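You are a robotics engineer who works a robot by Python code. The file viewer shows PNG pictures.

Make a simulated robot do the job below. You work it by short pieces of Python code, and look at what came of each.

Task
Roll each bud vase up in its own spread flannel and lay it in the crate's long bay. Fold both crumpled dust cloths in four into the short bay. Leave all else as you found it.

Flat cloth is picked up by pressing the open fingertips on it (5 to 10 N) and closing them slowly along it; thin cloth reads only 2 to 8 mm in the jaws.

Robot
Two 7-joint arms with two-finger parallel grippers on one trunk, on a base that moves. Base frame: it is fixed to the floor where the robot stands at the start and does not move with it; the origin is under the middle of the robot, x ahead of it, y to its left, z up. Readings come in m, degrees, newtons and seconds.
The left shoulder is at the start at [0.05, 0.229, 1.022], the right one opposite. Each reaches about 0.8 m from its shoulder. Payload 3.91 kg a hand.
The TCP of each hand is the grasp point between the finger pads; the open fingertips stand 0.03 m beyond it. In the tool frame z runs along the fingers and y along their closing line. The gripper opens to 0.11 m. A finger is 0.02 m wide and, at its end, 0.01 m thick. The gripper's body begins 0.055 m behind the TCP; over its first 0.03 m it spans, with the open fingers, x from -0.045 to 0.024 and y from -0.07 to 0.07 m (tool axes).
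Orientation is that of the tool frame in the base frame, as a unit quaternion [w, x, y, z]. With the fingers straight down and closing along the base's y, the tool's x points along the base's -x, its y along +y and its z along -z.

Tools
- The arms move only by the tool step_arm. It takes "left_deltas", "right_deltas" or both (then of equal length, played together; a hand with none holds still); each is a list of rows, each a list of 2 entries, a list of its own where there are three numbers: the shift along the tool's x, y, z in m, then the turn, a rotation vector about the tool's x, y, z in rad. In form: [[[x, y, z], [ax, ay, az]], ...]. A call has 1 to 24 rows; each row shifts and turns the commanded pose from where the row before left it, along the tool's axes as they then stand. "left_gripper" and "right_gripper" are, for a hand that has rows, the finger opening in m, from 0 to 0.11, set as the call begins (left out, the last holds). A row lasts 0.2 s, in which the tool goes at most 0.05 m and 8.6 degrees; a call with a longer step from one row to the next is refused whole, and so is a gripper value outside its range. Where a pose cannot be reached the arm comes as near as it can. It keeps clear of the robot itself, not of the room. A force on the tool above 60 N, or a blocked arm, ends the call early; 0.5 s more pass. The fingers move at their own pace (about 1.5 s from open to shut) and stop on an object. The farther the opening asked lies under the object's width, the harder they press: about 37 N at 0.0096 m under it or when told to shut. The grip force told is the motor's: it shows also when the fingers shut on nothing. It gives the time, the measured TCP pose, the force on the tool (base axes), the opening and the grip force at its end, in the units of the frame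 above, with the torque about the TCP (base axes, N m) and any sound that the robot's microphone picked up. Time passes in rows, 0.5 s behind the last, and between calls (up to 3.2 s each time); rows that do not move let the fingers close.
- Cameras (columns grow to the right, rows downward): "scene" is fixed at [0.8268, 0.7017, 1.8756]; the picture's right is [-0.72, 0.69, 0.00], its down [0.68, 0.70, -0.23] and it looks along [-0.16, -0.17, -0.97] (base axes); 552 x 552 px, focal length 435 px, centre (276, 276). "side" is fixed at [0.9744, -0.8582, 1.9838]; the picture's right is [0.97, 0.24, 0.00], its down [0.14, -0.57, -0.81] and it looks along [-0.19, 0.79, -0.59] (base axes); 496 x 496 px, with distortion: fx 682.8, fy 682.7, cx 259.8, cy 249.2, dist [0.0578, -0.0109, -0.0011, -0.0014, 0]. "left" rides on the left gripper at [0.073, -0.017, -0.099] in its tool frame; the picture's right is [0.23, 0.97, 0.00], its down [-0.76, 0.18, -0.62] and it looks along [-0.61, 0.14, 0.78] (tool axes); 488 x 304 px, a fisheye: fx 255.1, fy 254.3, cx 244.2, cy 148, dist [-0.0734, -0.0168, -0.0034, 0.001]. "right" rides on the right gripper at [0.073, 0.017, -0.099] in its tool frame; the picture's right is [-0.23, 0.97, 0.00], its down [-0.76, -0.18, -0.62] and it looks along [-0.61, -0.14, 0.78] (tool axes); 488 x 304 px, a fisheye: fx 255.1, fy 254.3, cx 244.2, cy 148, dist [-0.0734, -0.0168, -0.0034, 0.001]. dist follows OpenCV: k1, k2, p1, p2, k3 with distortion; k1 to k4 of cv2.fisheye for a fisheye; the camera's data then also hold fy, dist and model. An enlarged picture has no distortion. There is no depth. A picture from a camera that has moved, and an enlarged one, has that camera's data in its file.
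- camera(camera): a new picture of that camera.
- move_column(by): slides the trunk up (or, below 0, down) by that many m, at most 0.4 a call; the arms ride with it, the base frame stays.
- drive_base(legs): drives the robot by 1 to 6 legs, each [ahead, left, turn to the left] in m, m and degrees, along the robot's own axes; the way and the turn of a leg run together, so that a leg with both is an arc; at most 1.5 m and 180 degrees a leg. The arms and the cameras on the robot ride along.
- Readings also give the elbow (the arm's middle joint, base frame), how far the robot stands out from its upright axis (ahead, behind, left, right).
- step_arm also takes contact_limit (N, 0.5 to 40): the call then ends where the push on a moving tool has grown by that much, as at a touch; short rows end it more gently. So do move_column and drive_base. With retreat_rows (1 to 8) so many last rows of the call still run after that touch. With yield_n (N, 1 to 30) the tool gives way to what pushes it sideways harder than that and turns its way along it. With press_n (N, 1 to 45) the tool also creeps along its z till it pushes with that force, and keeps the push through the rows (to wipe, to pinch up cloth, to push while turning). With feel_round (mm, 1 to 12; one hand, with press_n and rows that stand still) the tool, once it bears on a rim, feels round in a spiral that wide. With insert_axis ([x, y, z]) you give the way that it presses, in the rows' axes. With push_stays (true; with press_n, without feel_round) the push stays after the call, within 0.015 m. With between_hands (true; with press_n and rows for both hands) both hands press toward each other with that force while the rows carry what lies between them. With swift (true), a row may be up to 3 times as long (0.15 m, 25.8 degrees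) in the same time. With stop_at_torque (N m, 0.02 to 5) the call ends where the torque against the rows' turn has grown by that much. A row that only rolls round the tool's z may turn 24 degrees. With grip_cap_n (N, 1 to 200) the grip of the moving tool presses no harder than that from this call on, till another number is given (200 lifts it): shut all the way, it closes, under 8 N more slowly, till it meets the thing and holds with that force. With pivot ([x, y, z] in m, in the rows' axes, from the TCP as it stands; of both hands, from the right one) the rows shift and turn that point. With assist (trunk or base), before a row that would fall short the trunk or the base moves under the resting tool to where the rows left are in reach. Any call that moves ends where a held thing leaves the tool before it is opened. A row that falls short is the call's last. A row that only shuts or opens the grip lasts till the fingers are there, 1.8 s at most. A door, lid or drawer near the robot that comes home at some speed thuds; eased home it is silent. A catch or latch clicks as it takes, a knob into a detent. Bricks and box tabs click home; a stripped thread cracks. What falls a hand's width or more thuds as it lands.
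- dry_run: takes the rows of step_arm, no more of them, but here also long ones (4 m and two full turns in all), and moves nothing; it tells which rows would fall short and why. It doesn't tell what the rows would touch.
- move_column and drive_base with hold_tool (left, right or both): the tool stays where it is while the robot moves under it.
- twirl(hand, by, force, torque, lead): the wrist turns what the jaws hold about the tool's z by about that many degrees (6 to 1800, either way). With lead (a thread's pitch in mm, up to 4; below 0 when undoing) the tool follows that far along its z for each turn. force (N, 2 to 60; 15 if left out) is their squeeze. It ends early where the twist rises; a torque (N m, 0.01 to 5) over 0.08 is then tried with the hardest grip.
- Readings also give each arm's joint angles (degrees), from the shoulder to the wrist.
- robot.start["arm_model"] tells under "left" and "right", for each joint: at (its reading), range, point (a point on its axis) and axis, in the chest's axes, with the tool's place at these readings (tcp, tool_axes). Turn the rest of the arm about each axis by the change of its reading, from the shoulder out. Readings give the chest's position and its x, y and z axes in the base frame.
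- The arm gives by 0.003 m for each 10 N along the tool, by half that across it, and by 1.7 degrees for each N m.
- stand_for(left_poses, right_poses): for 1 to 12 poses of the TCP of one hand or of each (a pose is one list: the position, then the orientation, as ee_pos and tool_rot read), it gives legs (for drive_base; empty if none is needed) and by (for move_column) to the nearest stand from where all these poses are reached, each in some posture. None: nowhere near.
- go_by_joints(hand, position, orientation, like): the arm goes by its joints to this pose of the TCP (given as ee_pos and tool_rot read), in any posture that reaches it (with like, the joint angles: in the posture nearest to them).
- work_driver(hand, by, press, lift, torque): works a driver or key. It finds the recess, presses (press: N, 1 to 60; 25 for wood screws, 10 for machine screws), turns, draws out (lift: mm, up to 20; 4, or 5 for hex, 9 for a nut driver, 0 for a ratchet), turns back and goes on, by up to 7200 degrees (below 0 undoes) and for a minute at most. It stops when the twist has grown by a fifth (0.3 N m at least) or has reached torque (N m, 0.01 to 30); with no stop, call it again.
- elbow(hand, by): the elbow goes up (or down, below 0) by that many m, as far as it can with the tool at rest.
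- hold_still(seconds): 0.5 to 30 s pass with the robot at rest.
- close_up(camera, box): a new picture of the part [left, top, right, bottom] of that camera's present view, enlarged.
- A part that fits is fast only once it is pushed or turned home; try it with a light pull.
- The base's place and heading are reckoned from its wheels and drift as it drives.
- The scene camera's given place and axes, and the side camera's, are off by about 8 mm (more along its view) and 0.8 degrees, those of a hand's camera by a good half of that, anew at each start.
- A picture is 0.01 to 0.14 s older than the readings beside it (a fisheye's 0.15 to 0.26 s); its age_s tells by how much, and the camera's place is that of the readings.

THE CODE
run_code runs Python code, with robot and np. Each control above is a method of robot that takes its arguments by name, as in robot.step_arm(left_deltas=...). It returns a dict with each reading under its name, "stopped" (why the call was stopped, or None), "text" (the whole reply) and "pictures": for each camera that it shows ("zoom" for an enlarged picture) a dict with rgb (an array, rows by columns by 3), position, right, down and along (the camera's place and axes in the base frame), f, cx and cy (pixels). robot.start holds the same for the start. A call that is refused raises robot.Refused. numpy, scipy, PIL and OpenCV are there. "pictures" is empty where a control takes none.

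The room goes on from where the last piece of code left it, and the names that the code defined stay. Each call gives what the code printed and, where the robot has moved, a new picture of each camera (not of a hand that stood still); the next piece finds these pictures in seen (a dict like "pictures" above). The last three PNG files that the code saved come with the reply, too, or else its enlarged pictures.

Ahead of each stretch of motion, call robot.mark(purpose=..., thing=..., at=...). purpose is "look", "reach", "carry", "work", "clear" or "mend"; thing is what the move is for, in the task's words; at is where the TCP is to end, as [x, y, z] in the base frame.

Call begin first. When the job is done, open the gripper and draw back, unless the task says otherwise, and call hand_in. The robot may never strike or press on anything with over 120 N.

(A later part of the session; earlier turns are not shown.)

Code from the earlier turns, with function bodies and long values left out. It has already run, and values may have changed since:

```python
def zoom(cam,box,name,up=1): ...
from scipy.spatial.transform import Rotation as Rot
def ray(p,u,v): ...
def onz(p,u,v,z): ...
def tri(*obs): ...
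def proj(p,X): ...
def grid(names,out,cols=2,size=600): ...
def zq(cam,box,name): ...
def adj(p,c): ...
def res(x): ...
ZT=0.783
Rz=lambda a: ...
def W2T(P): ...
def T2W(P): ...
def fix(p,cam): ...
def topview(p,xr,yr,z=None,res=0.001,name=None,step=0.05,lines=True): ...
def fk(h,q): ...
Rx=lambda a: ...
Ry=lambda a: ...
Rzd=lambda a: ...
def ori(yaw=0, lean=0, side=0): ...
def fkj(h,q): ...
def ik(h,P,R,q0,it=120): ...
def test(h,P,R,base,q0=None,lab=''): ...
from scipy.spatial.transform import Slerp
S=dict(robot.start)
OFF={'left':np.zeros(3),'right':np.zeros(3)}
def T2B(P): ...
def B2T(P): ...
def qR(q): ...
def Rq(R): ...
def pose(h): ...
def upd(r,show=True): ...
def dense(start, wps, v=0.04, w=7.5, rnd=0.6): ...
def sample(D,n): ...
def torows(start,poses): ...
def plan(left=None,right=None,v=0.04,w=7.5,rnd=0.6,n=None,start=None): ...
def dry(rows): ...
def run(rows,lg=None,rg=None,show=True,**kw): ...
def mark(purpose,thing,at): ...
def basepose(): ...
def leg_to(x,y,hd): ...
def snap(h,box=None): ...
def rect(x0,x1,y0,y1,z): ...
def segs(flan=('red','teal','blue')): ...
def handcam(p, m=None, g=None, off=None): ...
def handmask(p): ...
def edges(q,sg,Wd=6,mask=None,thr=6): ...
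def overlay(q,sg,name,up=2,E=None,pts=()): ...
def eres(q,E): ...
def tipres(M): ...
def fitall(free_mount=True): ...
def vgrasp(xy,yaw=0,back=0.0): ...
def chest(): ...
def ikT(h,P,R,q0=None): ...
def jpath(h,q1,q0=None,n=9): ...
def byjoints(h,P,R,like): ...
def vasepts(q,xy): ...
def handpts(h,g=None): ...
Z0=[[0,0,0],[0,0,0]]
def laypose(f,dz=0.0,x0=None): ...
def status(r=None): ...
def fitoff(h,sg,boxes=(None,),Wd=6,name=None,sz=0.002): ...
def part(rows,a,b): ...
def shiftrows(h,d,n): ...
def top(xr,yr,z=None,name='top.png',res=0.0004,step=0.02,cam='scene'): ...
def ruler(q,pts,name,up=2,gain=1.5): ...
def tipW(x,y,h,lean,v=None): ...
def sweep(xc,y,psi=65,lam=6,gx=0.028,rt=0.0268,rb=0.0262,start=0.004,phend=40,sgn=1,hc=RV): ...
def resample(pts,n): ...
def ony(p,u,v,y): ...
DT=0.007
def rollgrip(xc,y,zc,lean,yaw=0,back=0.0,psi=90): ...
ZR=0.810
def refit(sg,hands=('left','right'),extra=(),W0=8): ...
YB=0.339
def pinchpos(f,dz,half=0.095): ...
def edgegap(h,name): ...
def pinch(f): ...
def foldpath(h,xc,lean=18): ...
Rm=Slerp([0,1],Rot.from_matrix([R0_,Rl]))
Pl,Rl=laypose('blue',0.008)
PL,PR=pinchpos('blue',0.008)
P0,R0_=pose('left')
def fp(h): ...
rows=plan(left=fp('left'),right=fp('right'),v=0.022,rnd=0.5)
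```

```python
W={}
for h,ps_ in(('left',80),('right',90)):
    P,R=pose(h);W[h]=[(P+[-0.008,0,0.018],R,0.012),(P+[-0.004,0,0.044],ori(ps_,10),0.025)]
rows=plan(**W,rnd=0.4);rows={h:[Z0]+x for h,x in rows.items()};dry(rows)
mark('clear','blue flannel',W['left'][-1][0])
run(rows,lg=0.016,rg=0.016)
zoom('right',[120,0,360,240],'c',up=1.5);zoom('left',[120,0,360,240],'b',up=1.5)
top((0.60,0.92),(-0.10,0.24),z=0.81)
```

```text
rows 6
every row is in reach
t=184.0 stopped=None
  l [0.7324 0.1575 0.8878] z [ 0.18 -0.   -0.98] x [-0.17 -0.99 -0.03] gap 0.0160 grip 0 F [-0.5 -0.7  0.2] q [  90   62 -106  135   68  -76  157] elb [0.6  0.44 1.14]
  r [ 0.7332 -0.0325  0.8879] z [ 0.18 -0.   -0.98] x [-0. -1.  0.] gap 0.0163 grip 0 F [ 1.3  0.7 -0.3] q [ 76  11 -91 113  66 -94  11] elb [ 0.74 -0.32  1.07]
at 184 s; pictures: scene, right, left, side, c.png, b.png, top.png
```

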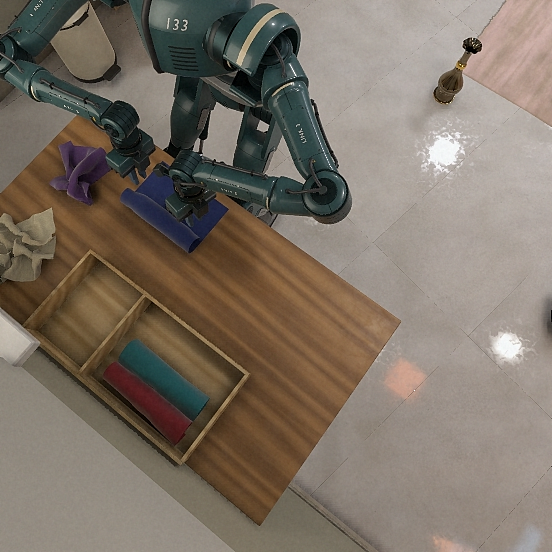

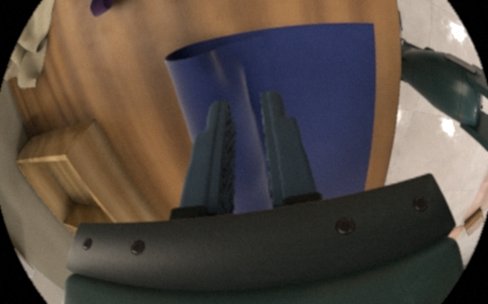

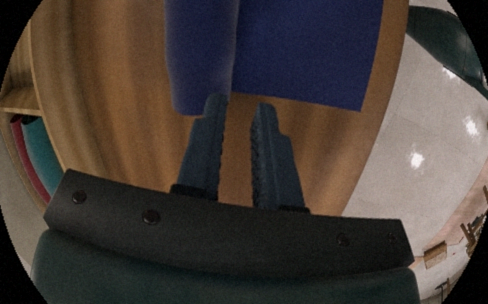

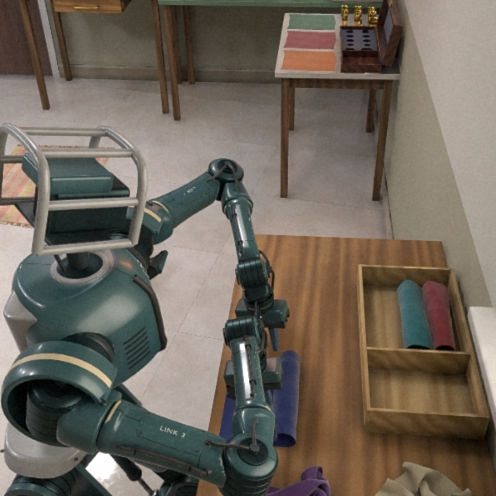

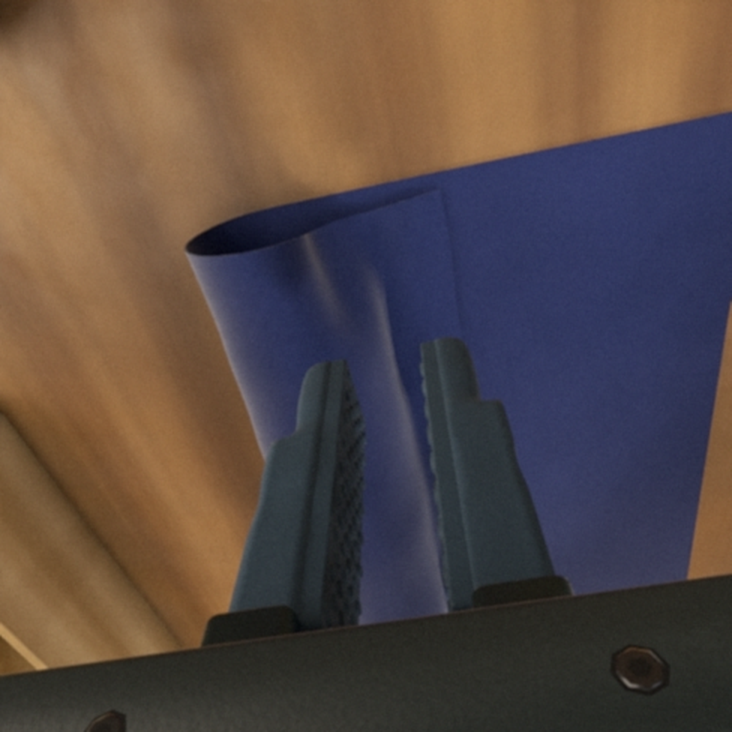

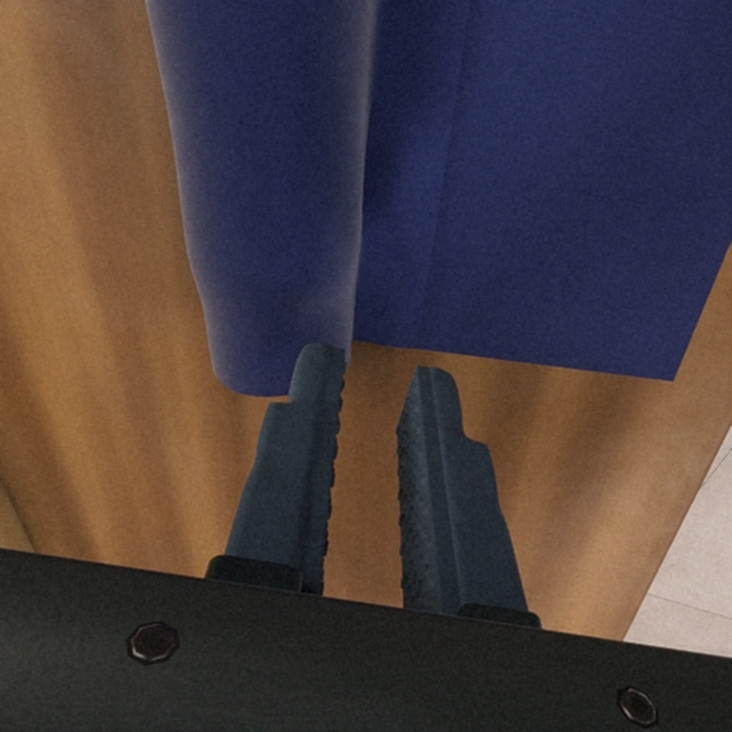

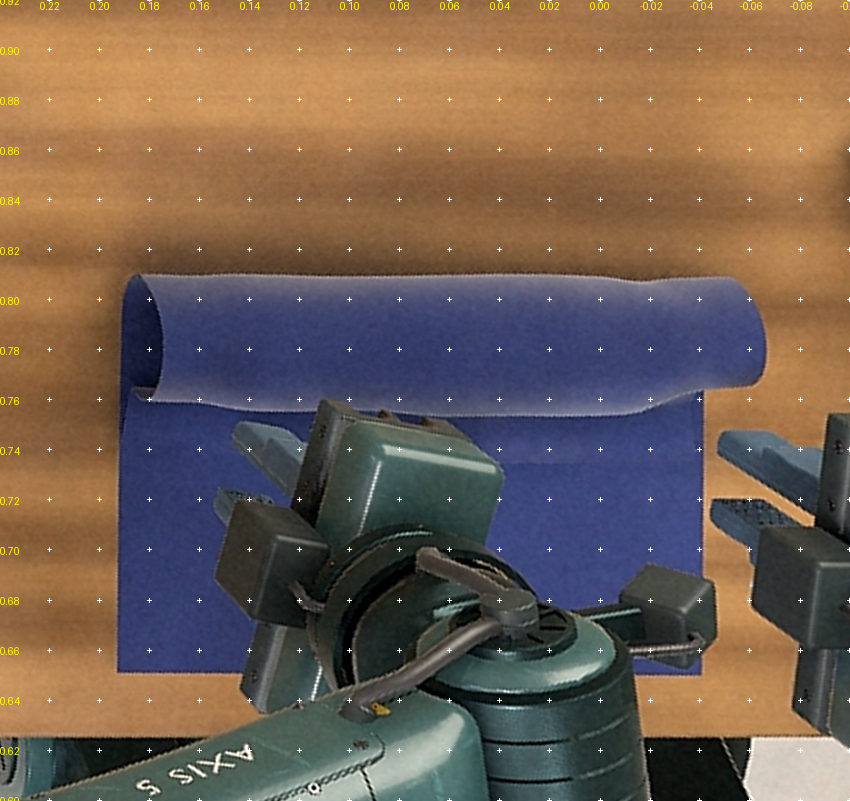

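```python
def dosweep(xc,y,n,first,right=None,thing='flannel'):
    SW,Rs,gs,rot=sweep(xc,y,psi=65,gx=0.028,rt=0.0256,rb=0.025,hc=0.0242,start=0.004,phend=22);SWr=resample(SW,22)
    P,R=pose('left');P0=SWr[0,:3]
    if first: Wl=[(P0+[-0.025,0.025,0.026],Rs),(P0+[0,0,0.001],Rs,0.014)]
    else: Wl=[(P+[0.002,0,0.022],R),(P+[0.045,0,0.03],Rs),(P0+[-0.008,0,0.014],Rs),(P0+[0,0,0.001],Rs,0.012)]
    rows=plan(left=Wl,right=right,v=0.032 if first else 0.028,rnd=0.45)
    srows=torows((SWr[0,:3],Rs),[(p[:3],Rs) for p in SWr[1:]])[:n]
    r=dry({h:x+(srows if h=='left' else [Z0]*n) for h,x in rows.items()})
    assert 'every row' in r['text']
    mark('reach' if first else 'work',thing,P0)
    run(rows,lg=float(gs),show=False)
    mark('work',thing,SWr[n,:3])
    run({'left':shiftrows('left',[0,0,-0.002],1)+[Z0]*3},press_n=5)
    run({'left':srows},press_n=5)
dosweep(0.7825,0.045,21,True,right=[([0.80,-0.25,0.95],ori(90,0))],thing='blue flannel')
zoom('left',[100,0,340,240],'b',up=1.5)
top((0.60,0.92),(-0.10,0.24),z=0.81)
```

```text
rows 30
every row is in reach
t=187.2 stopped=None
  l [0.8049 0.0448 0.8658] z [ 0.1   0.   -0.99] x [-0.42 -0.91 -0.05] gap 0.0400 grip 0 F [-1.1 -0.4  5.7] q [  88   34 -105  111   76  -75  145] elb [0.71 0.33 1.13]
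  r [ 0.7995 -0.2503  0.9494] z [ 0.  0. -1.] x [ 0. -1. -0.] gap 0.0163 grip 0 F [ 1.9  0.6 -0.1] q [ 82  49 -81 115  86 -94 -26] elb [ 0.65 -0.51  1.12]
t=191.9 stopped=None
  l [0.6775 0.0449 0.8572] z [ 0.11 -0.   -0.99] x [-0.42 -0.91 -0.04] gap 0.0400 grip 0 F [-1.4 -1.1  4. ] q [  83   36 -107  135   64  -81  168] elb [0.7  0.34 1.11]
  r [ 0.7995 -0.2503  0.9497] z [ 0.  0. -1.] x [ 0. -1. -0.] gap 0.0163 grip 0 F [ 1.8  0.9 -0.1] q [ 82  49 -81 115  86 -94 -26] elb [ 0.65 -0.51  1.12]
at 192 s; pictures: scene, right, left, side, b.png, top.png
```

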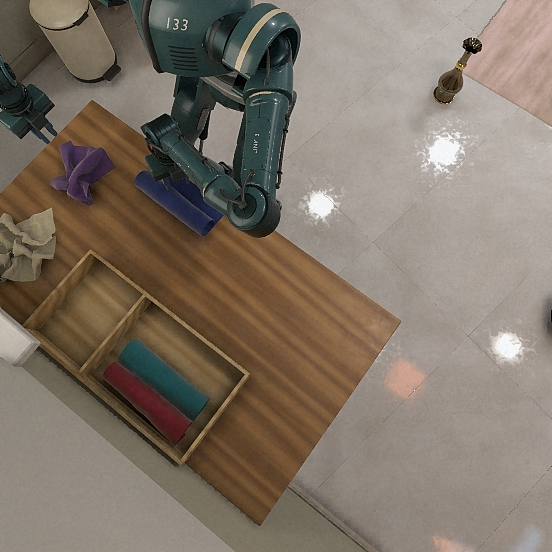

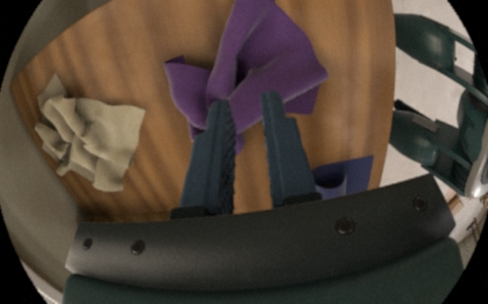

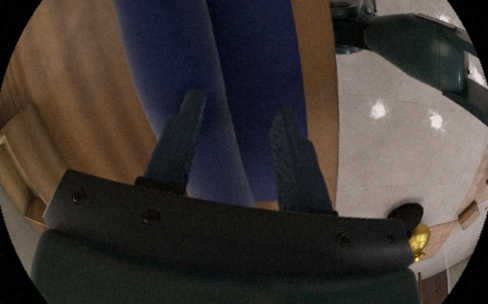

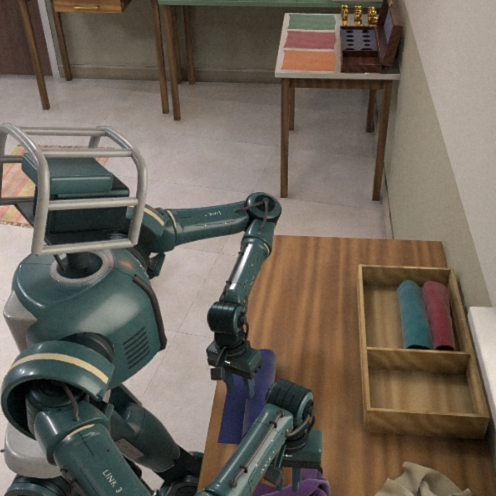

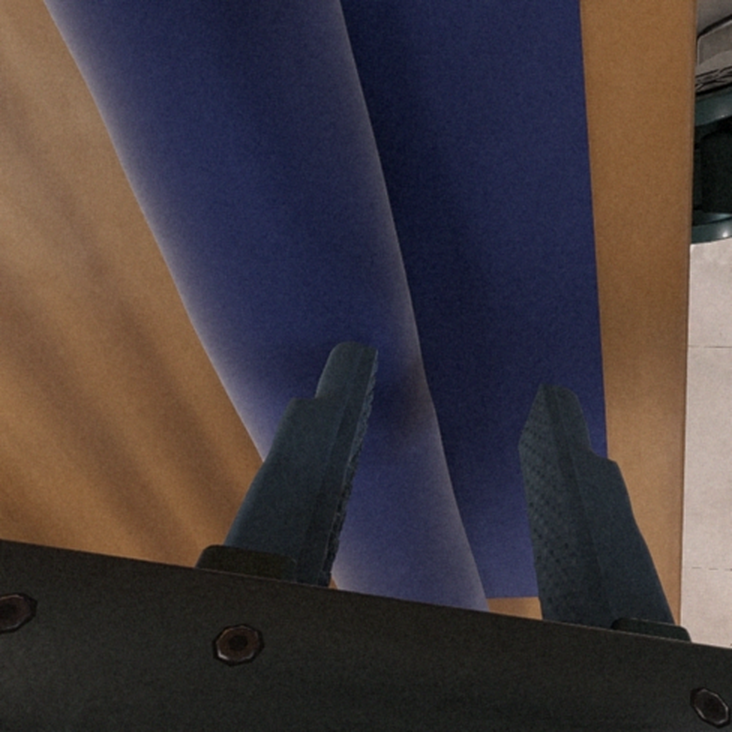

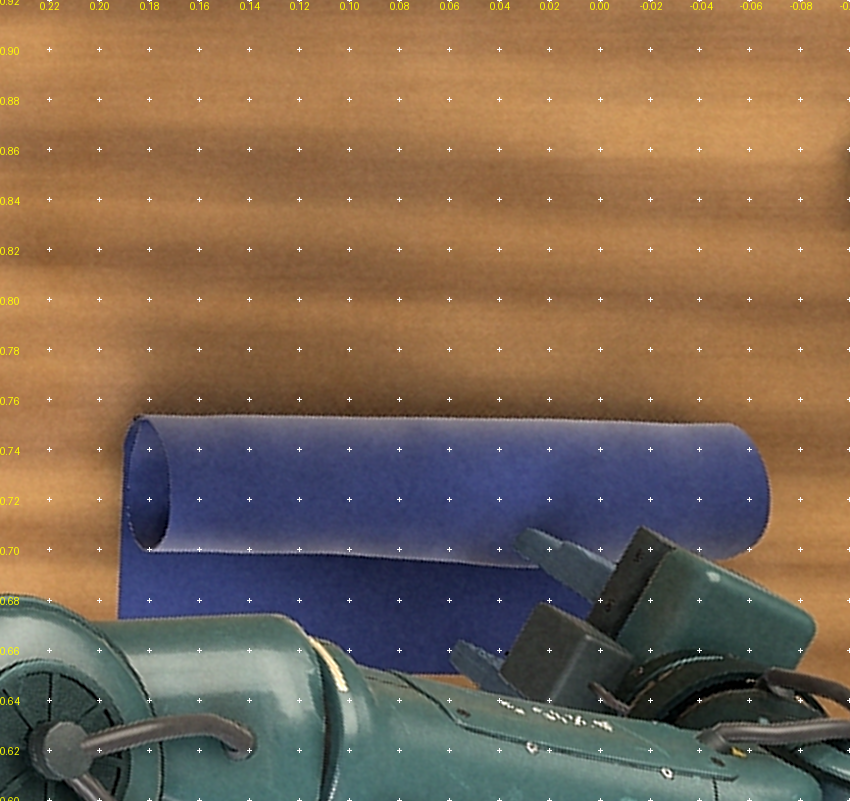

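```python
dosweep(0.7245,0.045,17,False,thing='blue flannel')
zoom('left',[100,0,340,240],'b',up=1.5)
top((0.58,0.90),(-0.10,0.24),z=0.81)
```

```text
rows 23
every row is in reach
t=194.3 stopped=None
  l [0.747  0.0448 0.8662] z [ 0.1   0.   -0.99] x [-0.42 -0.91 -0.05] gap 0.0400 grip 0 F [ 0.3 -1.2  5.1] q [  86   36 -104  123   72  -78  155] elb [0.7  0.34 1.12]
  r [ 0.7994 -0.2502  0.9494] z [ 0.  0. -1.] x [ 0. -1. -0.] gap 0.0163 grip 0 F [ 1.7  0.6 -0.3] q [ 82  49 -81 115  86 -94 -26] elb [ 0.65 -0.51  1.12]
t=198.2 stopped=None
  l [0.6456 0.0445 0.8602] z [ 0.11  0.   -0.99] x [-0.42 -0.91 -0.05] gap 0.0403 grip 1 F [ 0.6 -0.6  8.3] q [  80   35 -106  140   62  -85  174] elb [0.7  0.34 1.1 ]
  r [ 0.7994 -0.2501  0.9495] z [ 0.  0. -1.] x [ 0. -1. -0.] gap 0.0163 grip 0 F [ 1.7  0.6 -0.1] q [ 82  49 -81 115  86 -94 -26] elb [ 0.65 -0.51  1.12]
at 198 s; pictures: scene, left, side, b.png, top.png
```

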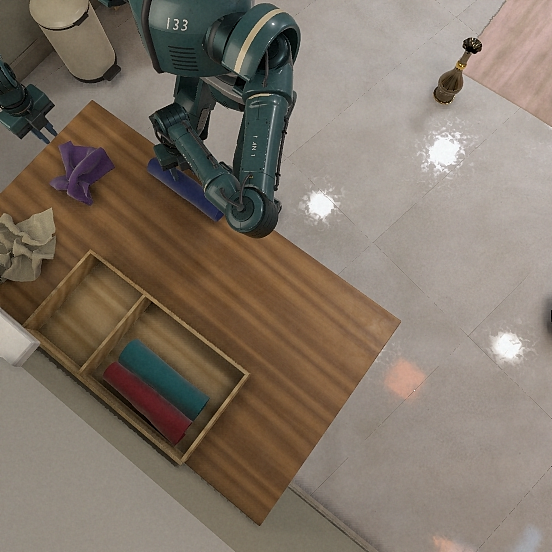

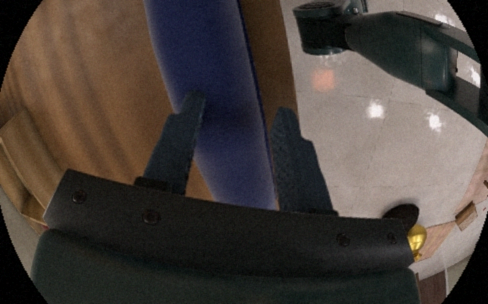

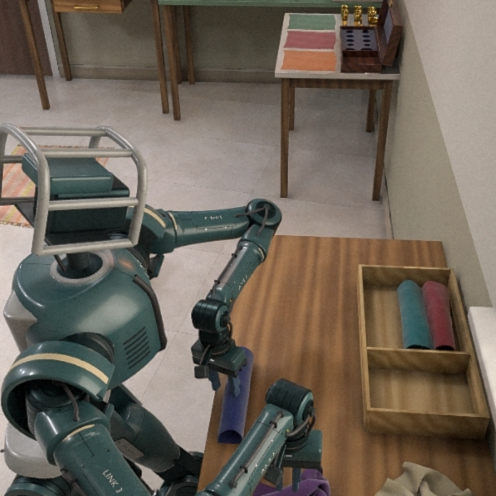

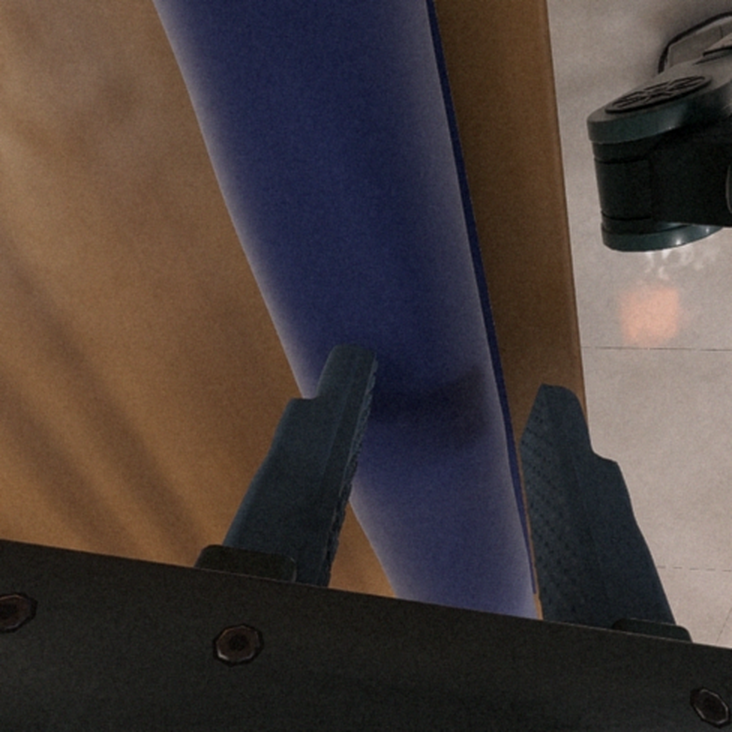

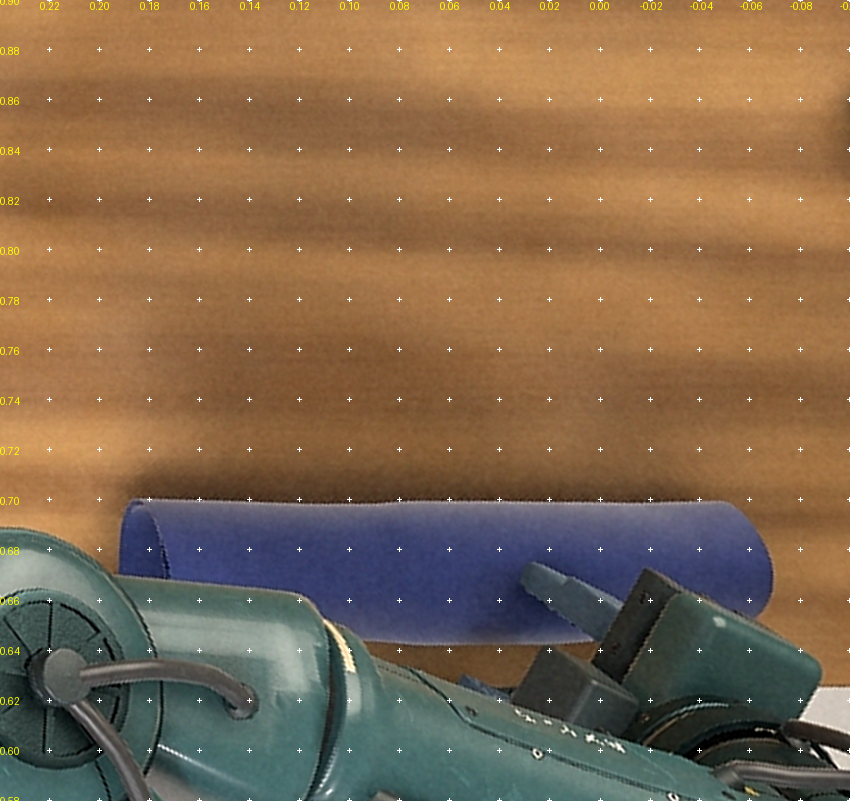

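```python
P,R=pose('left')
Pg,Rg=rollgrip(0.671,0.058,ZR,-14,0);Pp,_=rollgrip(0.671,0.058,ZR,-14,0,0.042)
rows=plan(left=[(P+[0.004,0,0.022],R,0.02),(Pp+[-0.004,0,0.008],Rg),(Pp,Rg),(Pg,Rg,0.014)],v=0.025,rnd=0.5);dry(rows)
XS=1.019
W2=[rollgrip(0.68,0.058,0.822,-10)+(0.015,),rollgrip(0.75,0.12,0.885,0),rollgrip(0.89,0.32,0.93,9),rollgrip(0.935,YB,0.905,9)+(0.025,),rollgrip(1.0,YB,0.885,9)+(0.025,),rollgrip(1.014,YB,0.85,9)+(0.02,),rollgrip(XS,YB,0.826,9)+(0.015,)]
rows2=plan(left=W2,v=0.038,start={'left':(Pg,Rg)});dry({'left':rows['left']+rows2['left']})
print(basepose())
```

```text
rows 11
every row is in reach
rows 32
every row is in reach
(np.float64(0.38589330701781094), np.float64(-0.05477178497648555), np.float64(-0.36971982049575125))
at 198 s; pictures: scene, side
```

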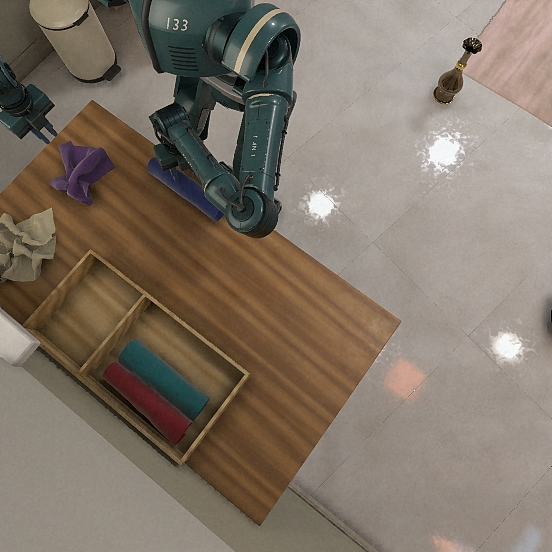

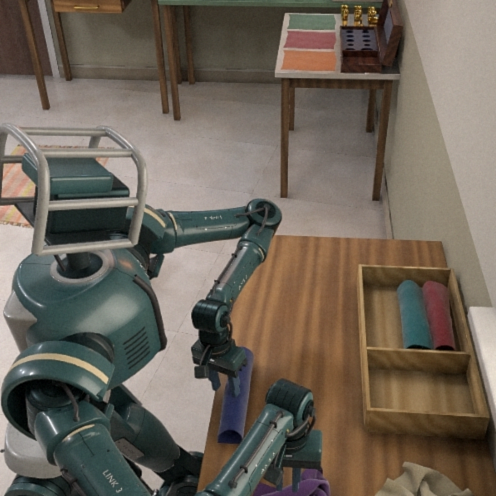

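```python
Pg,Rg=rollgrip(0.671,0.058,ZR,-18,0);Pp,_=rollgrip(0.671,0.058,ZR,-18,0,0.042)
rows=plan(left=[(P+[0.004,0,0.022],R,0.02),(Pp+[-0.004,0,0.008],Rg),(Pp,Rg),(Pg,Rg,0.014)],v=0.025,rnd=0.5);dry(rows)
mark('reach','rolled bud vase',Pg)
run(part(rows,0,2),show=False);run(part(rows,2,7),lg=0.074)
zoom('left',[130,10,350,230],'b',up=1.5)
top((0.58,0.90),(-0.10,0.24),z=0.81)
```

```text
rows 11
every row is in reach
t=200.8 stopped=None
  l [0.687  0.0579 0.8695] z [-0.31  0.   -0.95] x [-0.01 -1.   -0.  ] gap 0.0742 grip 0 F [ 0.7 -0.6  0.1] q [ 77  39 -95 120  93 -87 170] elb [0.69 0.35 1.09]
  r [ 0.7995 -0.2501  0.9497] z [ 0.  0. -1.] x [ 0. -1. -0.] gap 0.0163 grip 0 F [ 1.7  0.7 -0.4] q [ 82  49 -81 115  86 -94 -26] elb [ 0.65 -0.51  1.12]
at 201 s; pictures: scene, left, side, b.png, top.png
```

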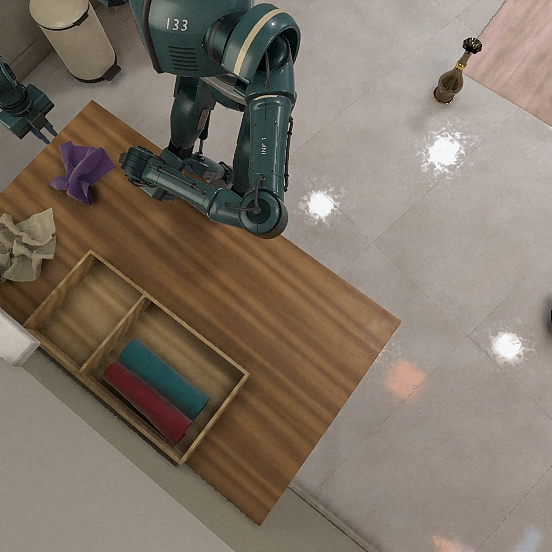

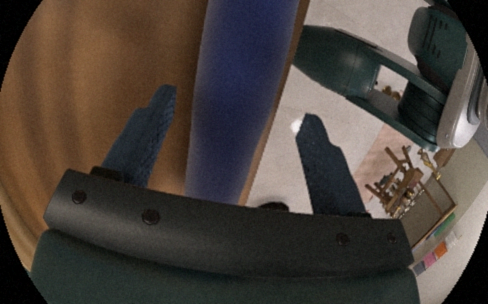

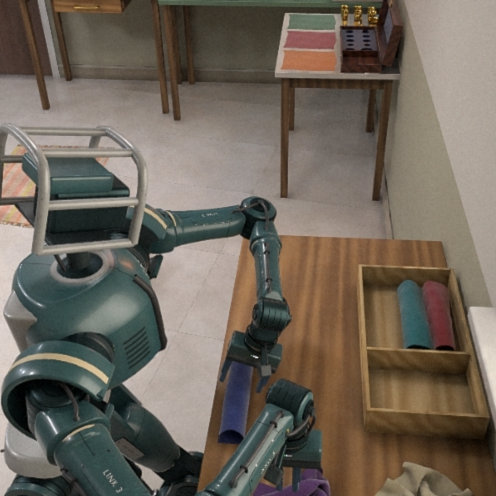

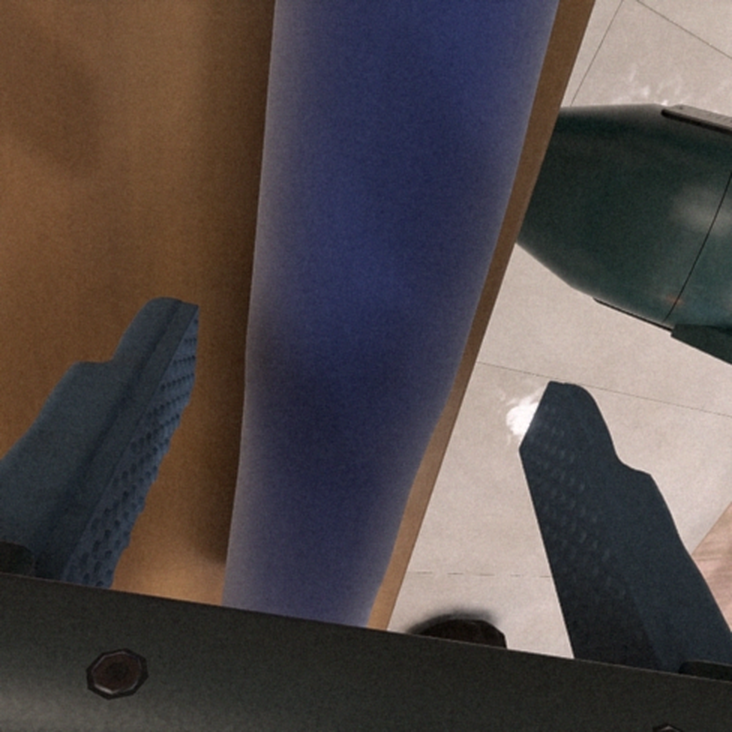

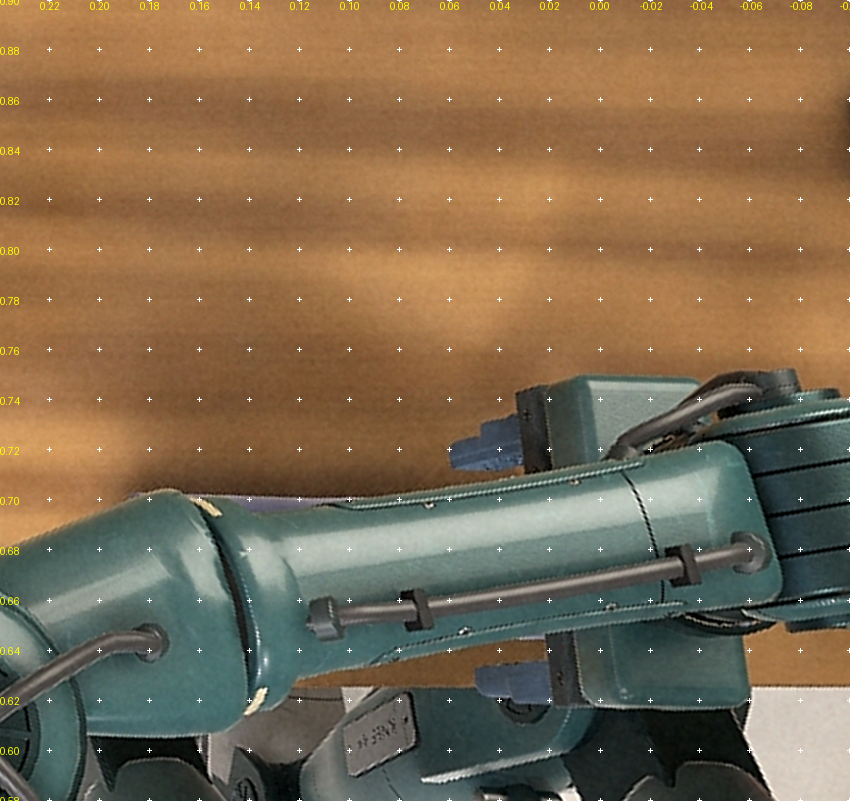

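```python
Pg,Rg=rollgrip(0.672,0.058,ZR,-18,0)
run(plan(left=[(Pg,Rg)],v=0.014,rnd=0.4),show=False)
r=upd(robot.step_arm(left_deltas=[Z0],left_gripper=0.0,grip_cap_n=24))
assert 0.045<S['left_finger_gap']<0.062
W2=[rollgrip(0.68,0.058,0.822,-13)+(0.015,),rollgrip(0.75,0.12,0.885,-2),rollgrip(0.89,0.32,0.93,7),rollgrip(0.94,YB,0.905,7)+(0.025,),rollgrip(1.008,YB,0.89,7)+(0.025,),rollgrip(1.011,YB,0.865,7)+(0.02,)]
rows2=plan(left=W2,v=0.038);r=dry(rows2);assert 'every row' in r['text']
mark('carry','rolled bud vase',rollgrip(XS,YB,0.818,7)[0])
run(rows2)
zoom('side',[330,240,460,370],'a',up=2)
top((0.90,1.20),(0.16,0.52),z=0.85,res=0.0004)
```

```text
t=203.3 stopped=None
  l [0.6792 0.0578 0.8324] z [-0.31 -0.   -0.95] x [-0. -1.  0.] gap 0.0522 grip 22 F [ 0.5 -0.6  0.1] q [ 74  39 -99 119  88 -82 170] elb [0.68 0.35 1.07]
  r [ 0.7995 -0.2501  0.9496] z [ 0.  0. -1.] x [ 0. -1. -0.] gap 0.0163 grip 0 F [ 1.5  0.8 -0.3] q [ 82  49 -81 115  86 -94 -26] elb [ 0.65 -0.51  1.12]
rows 19
every row is in reach
t=207.6 stopped=None
  l [1.0082 0.3395 0.8873] z [ 0.12  0.01 -0.99] x [ 0. -1. -0.] gap 0.0518 grip 21 F [-0.2 -0.3 -2.4] q [ 82  40 -89  47  87 -76  97] elb [0.69 0.36 1.11]
  r [ 0.7998 -0.2501  0.9495] z [ 0.  0. -1.] x [ 0. -1. -0.] gap 0.0163 grip 0 F [1.2 0.7 0. ] q [ 82  49 -81 115  86 -94 -26] elb [ 0.65 -0.51  1.12]
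at 208 s; pictures: scene, left, side, a.png, top.png
```

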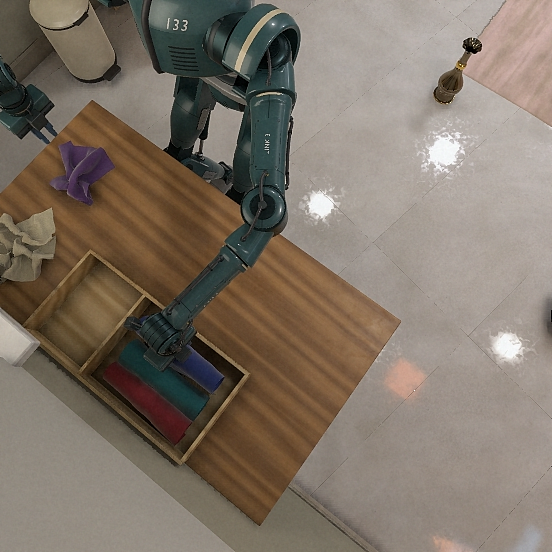

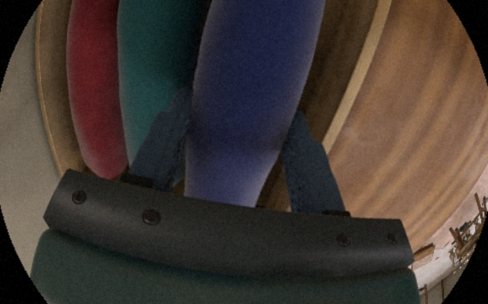

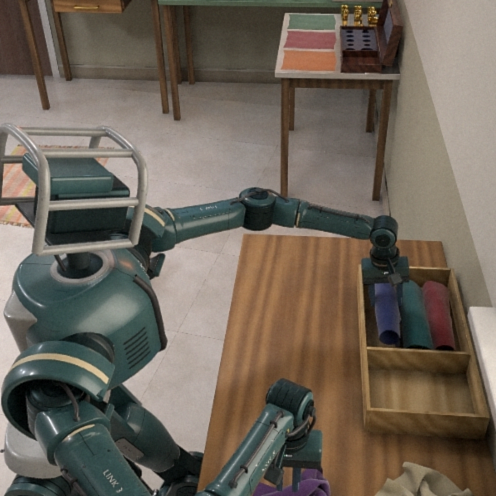

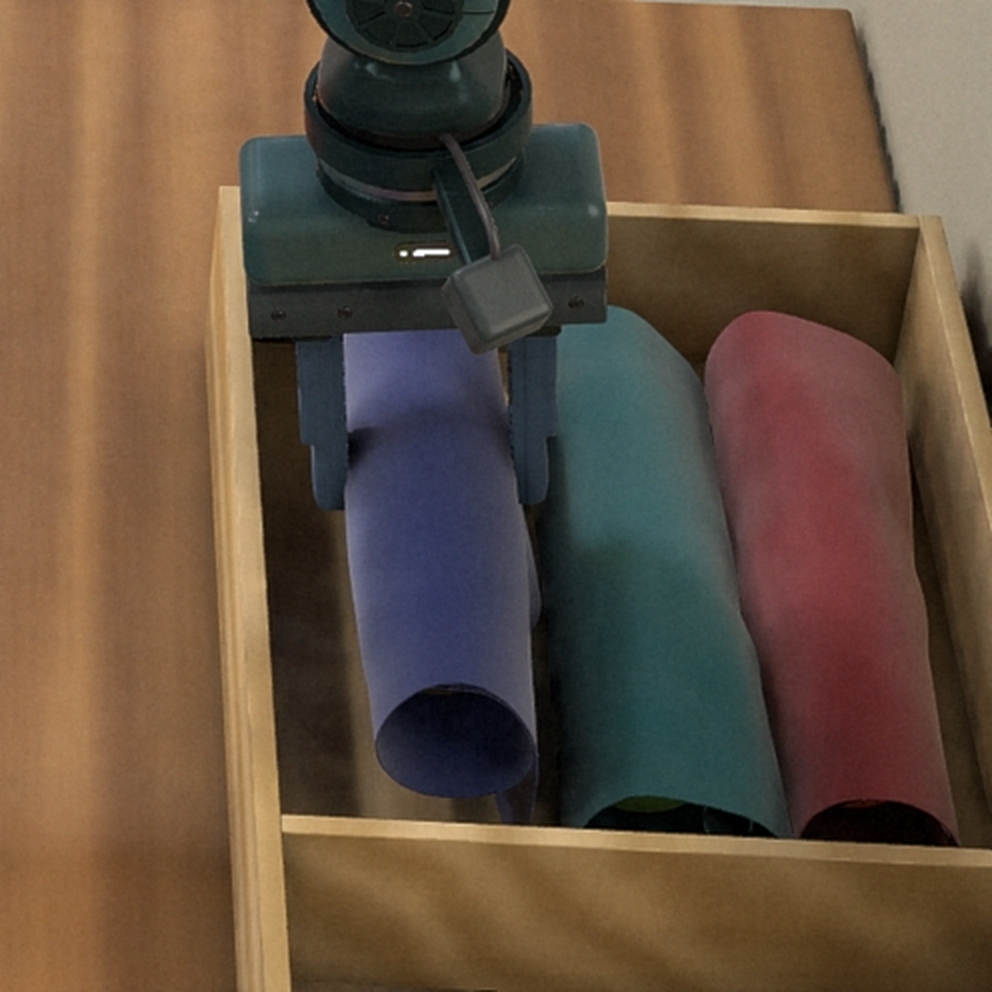

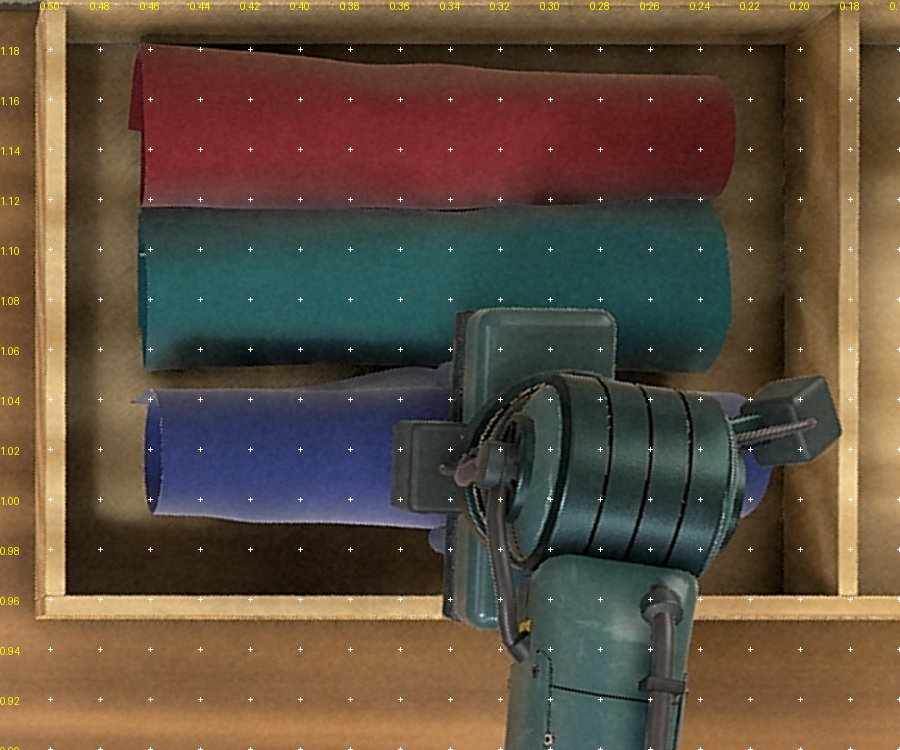

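```python
status()
import inspect
top((0.92,1.24),(0.14,0.54),0.86,'t_crate.png')
```

```text
t=207.6 stopped=None
  l [1.0082 0.3395 0.8873] z [ 0.12  0.01 -0.99] x [ 0. -1. -0.] gap 0.0518 grip 21 F [-0.2 -0.3 -2.4] q [ 82  40 -89  47  87 -76  97] elb [0.69 0.36 1.11]
  r [ 0.7998 -0.2501  0.9495] z [ 0.  0. -1.] x [ 0. -1. -0.] gap 0.0163 grip 0 F [1.2 0.7 0. ] q [ 82  49 -81 115  86 -94 -26] elb [ 0.65 -0.51  1.12]
at 208 s; pictures: t_crate.png
```

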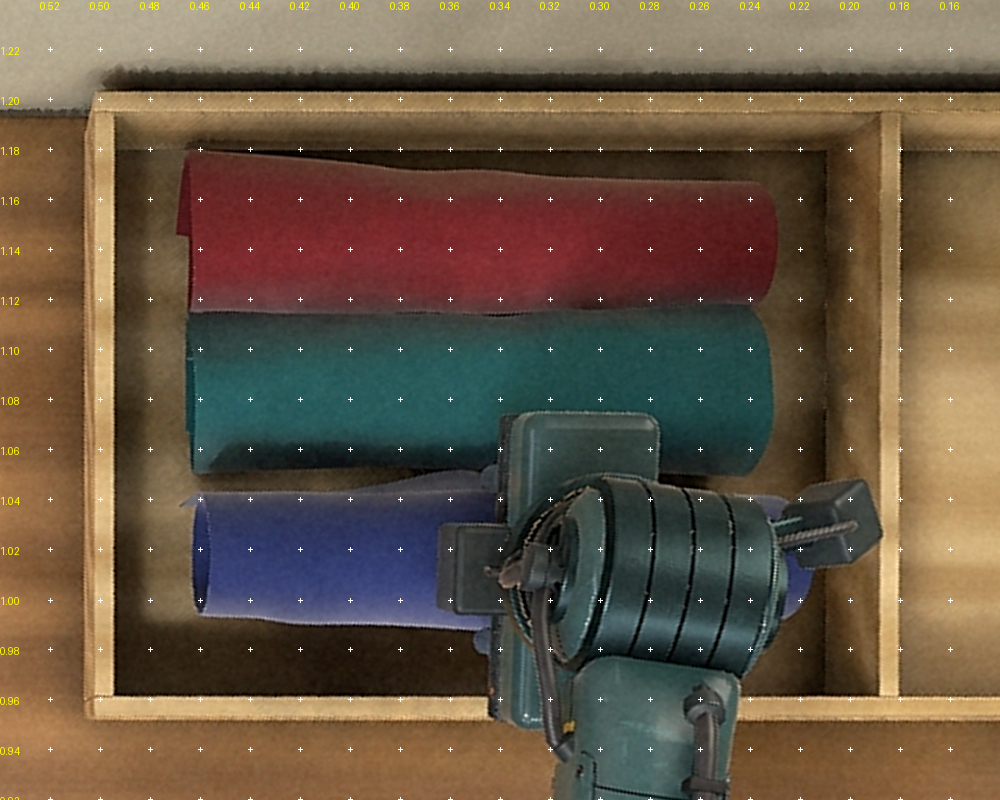

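```python
mark('carry','blue flannel roll with its bud vase',rollgrip(1.013,YB,0.82,7)[0])
rows=plan(left=[rollgrip(1.003,YB,0.842,7),rollgrip(1.012,YB,0.828,7)],v=0.008)
run(rows,contact_limit=5)
if not S.get('stopped'):
    r=run(plan(left=[rollgrip(1.013,YB,0.811,7)],v=0.004,rnd=0),contact_limit=3)
P,R=pose('left');print('centre',P+(0.03-DT)*R[:,2])
top((0.92,1.24),(0.14,0.54),0.83,'t_crate.png')
```

```text
t=209.8 stopped=None
  l [1.0097 0.339  0.8514] z [ 0.12 -0.01 -0.99] x [ 0.   -1.    0.01] gap 0.0518 grip 20 F [ 0.1  0.1 -2.1] q [ 78  38 -88  42  87 -73  95] elb [0.69 0.35 1.1 ]
  r [ 0.7998 -0.25    0.9495] z [ 0.  0. -1.] x [ 0. -1. -0.] gap 0.0163 grip 0 F [ 1.3  0.5 -0.2] q [ 82  49 -81 115  86 -94 -26] elb [ 0.65 -0.51  1.12]
t=211.4 stopped=stopped in row 5 (left hand): the force on the tool changed by as much as was asked; the commanded pose now lies on the row's line, as far along as the tool got
  l [1.0098 0.3389 0.8406] z [ 0.13 -0.   -0.99] x [-0. -1.  0.] gap 0.0512 grip 21 F [ 0.   0.  -1.9] q [ 78  38 -90  42  89 -71  94] elb [0.69 0.35 1.09]
  r [ 0.7996 -0.2502  0.9494] z [ 0.  0. -1.] x [ 0. -1. -0.] gap 0.0163 grip 0 F [ 1.4  0.7 -0.2] q [ 82  49 -81 115  86 -94 -26] elb [ 0.65 -0.51  1.12]
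  > stopped in row 5 (left hand): the force on the tool changed by as much as was asked; the commanded pose now lies on the row's line, as far along as the tool got
centre [1.0127 0.3389 0.8178]
at 211 s; pictures: scene, left, side, t_crate.png
```

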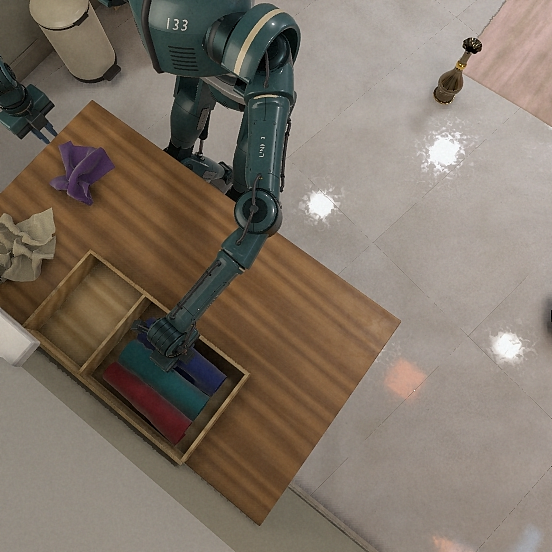

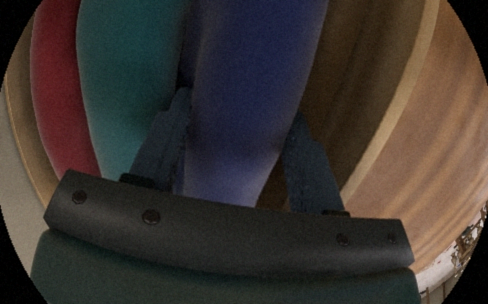

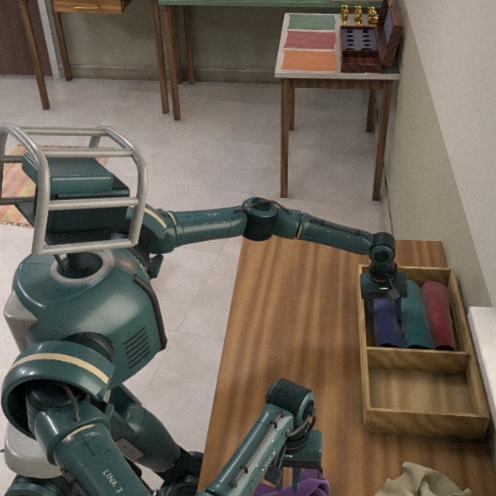

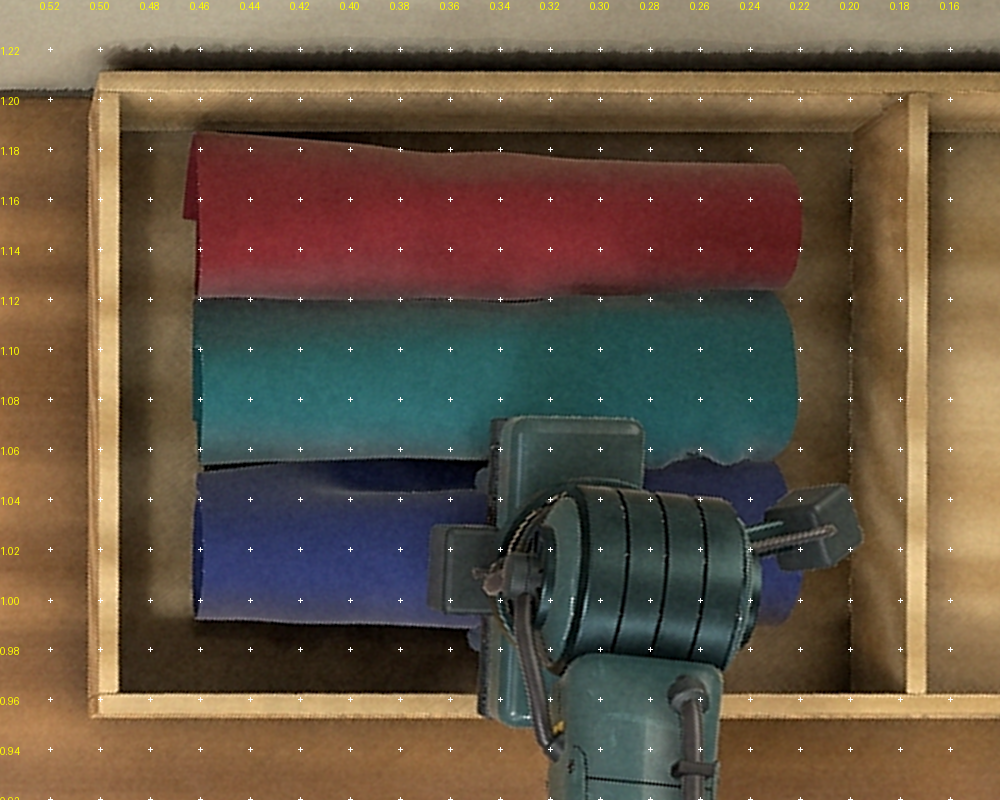

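```python
zoom('left',[120,0,360,200],'zl',up=2)
zoom('side',[350,270,470,390],'zs',up=2)
top((0.95,1.10),(0.33,0.50),0.81,'t2.png',res=0.0002,step=0.01)
```

```text
at 211 s; pictures: zl.png, zs.png, t2.png
```

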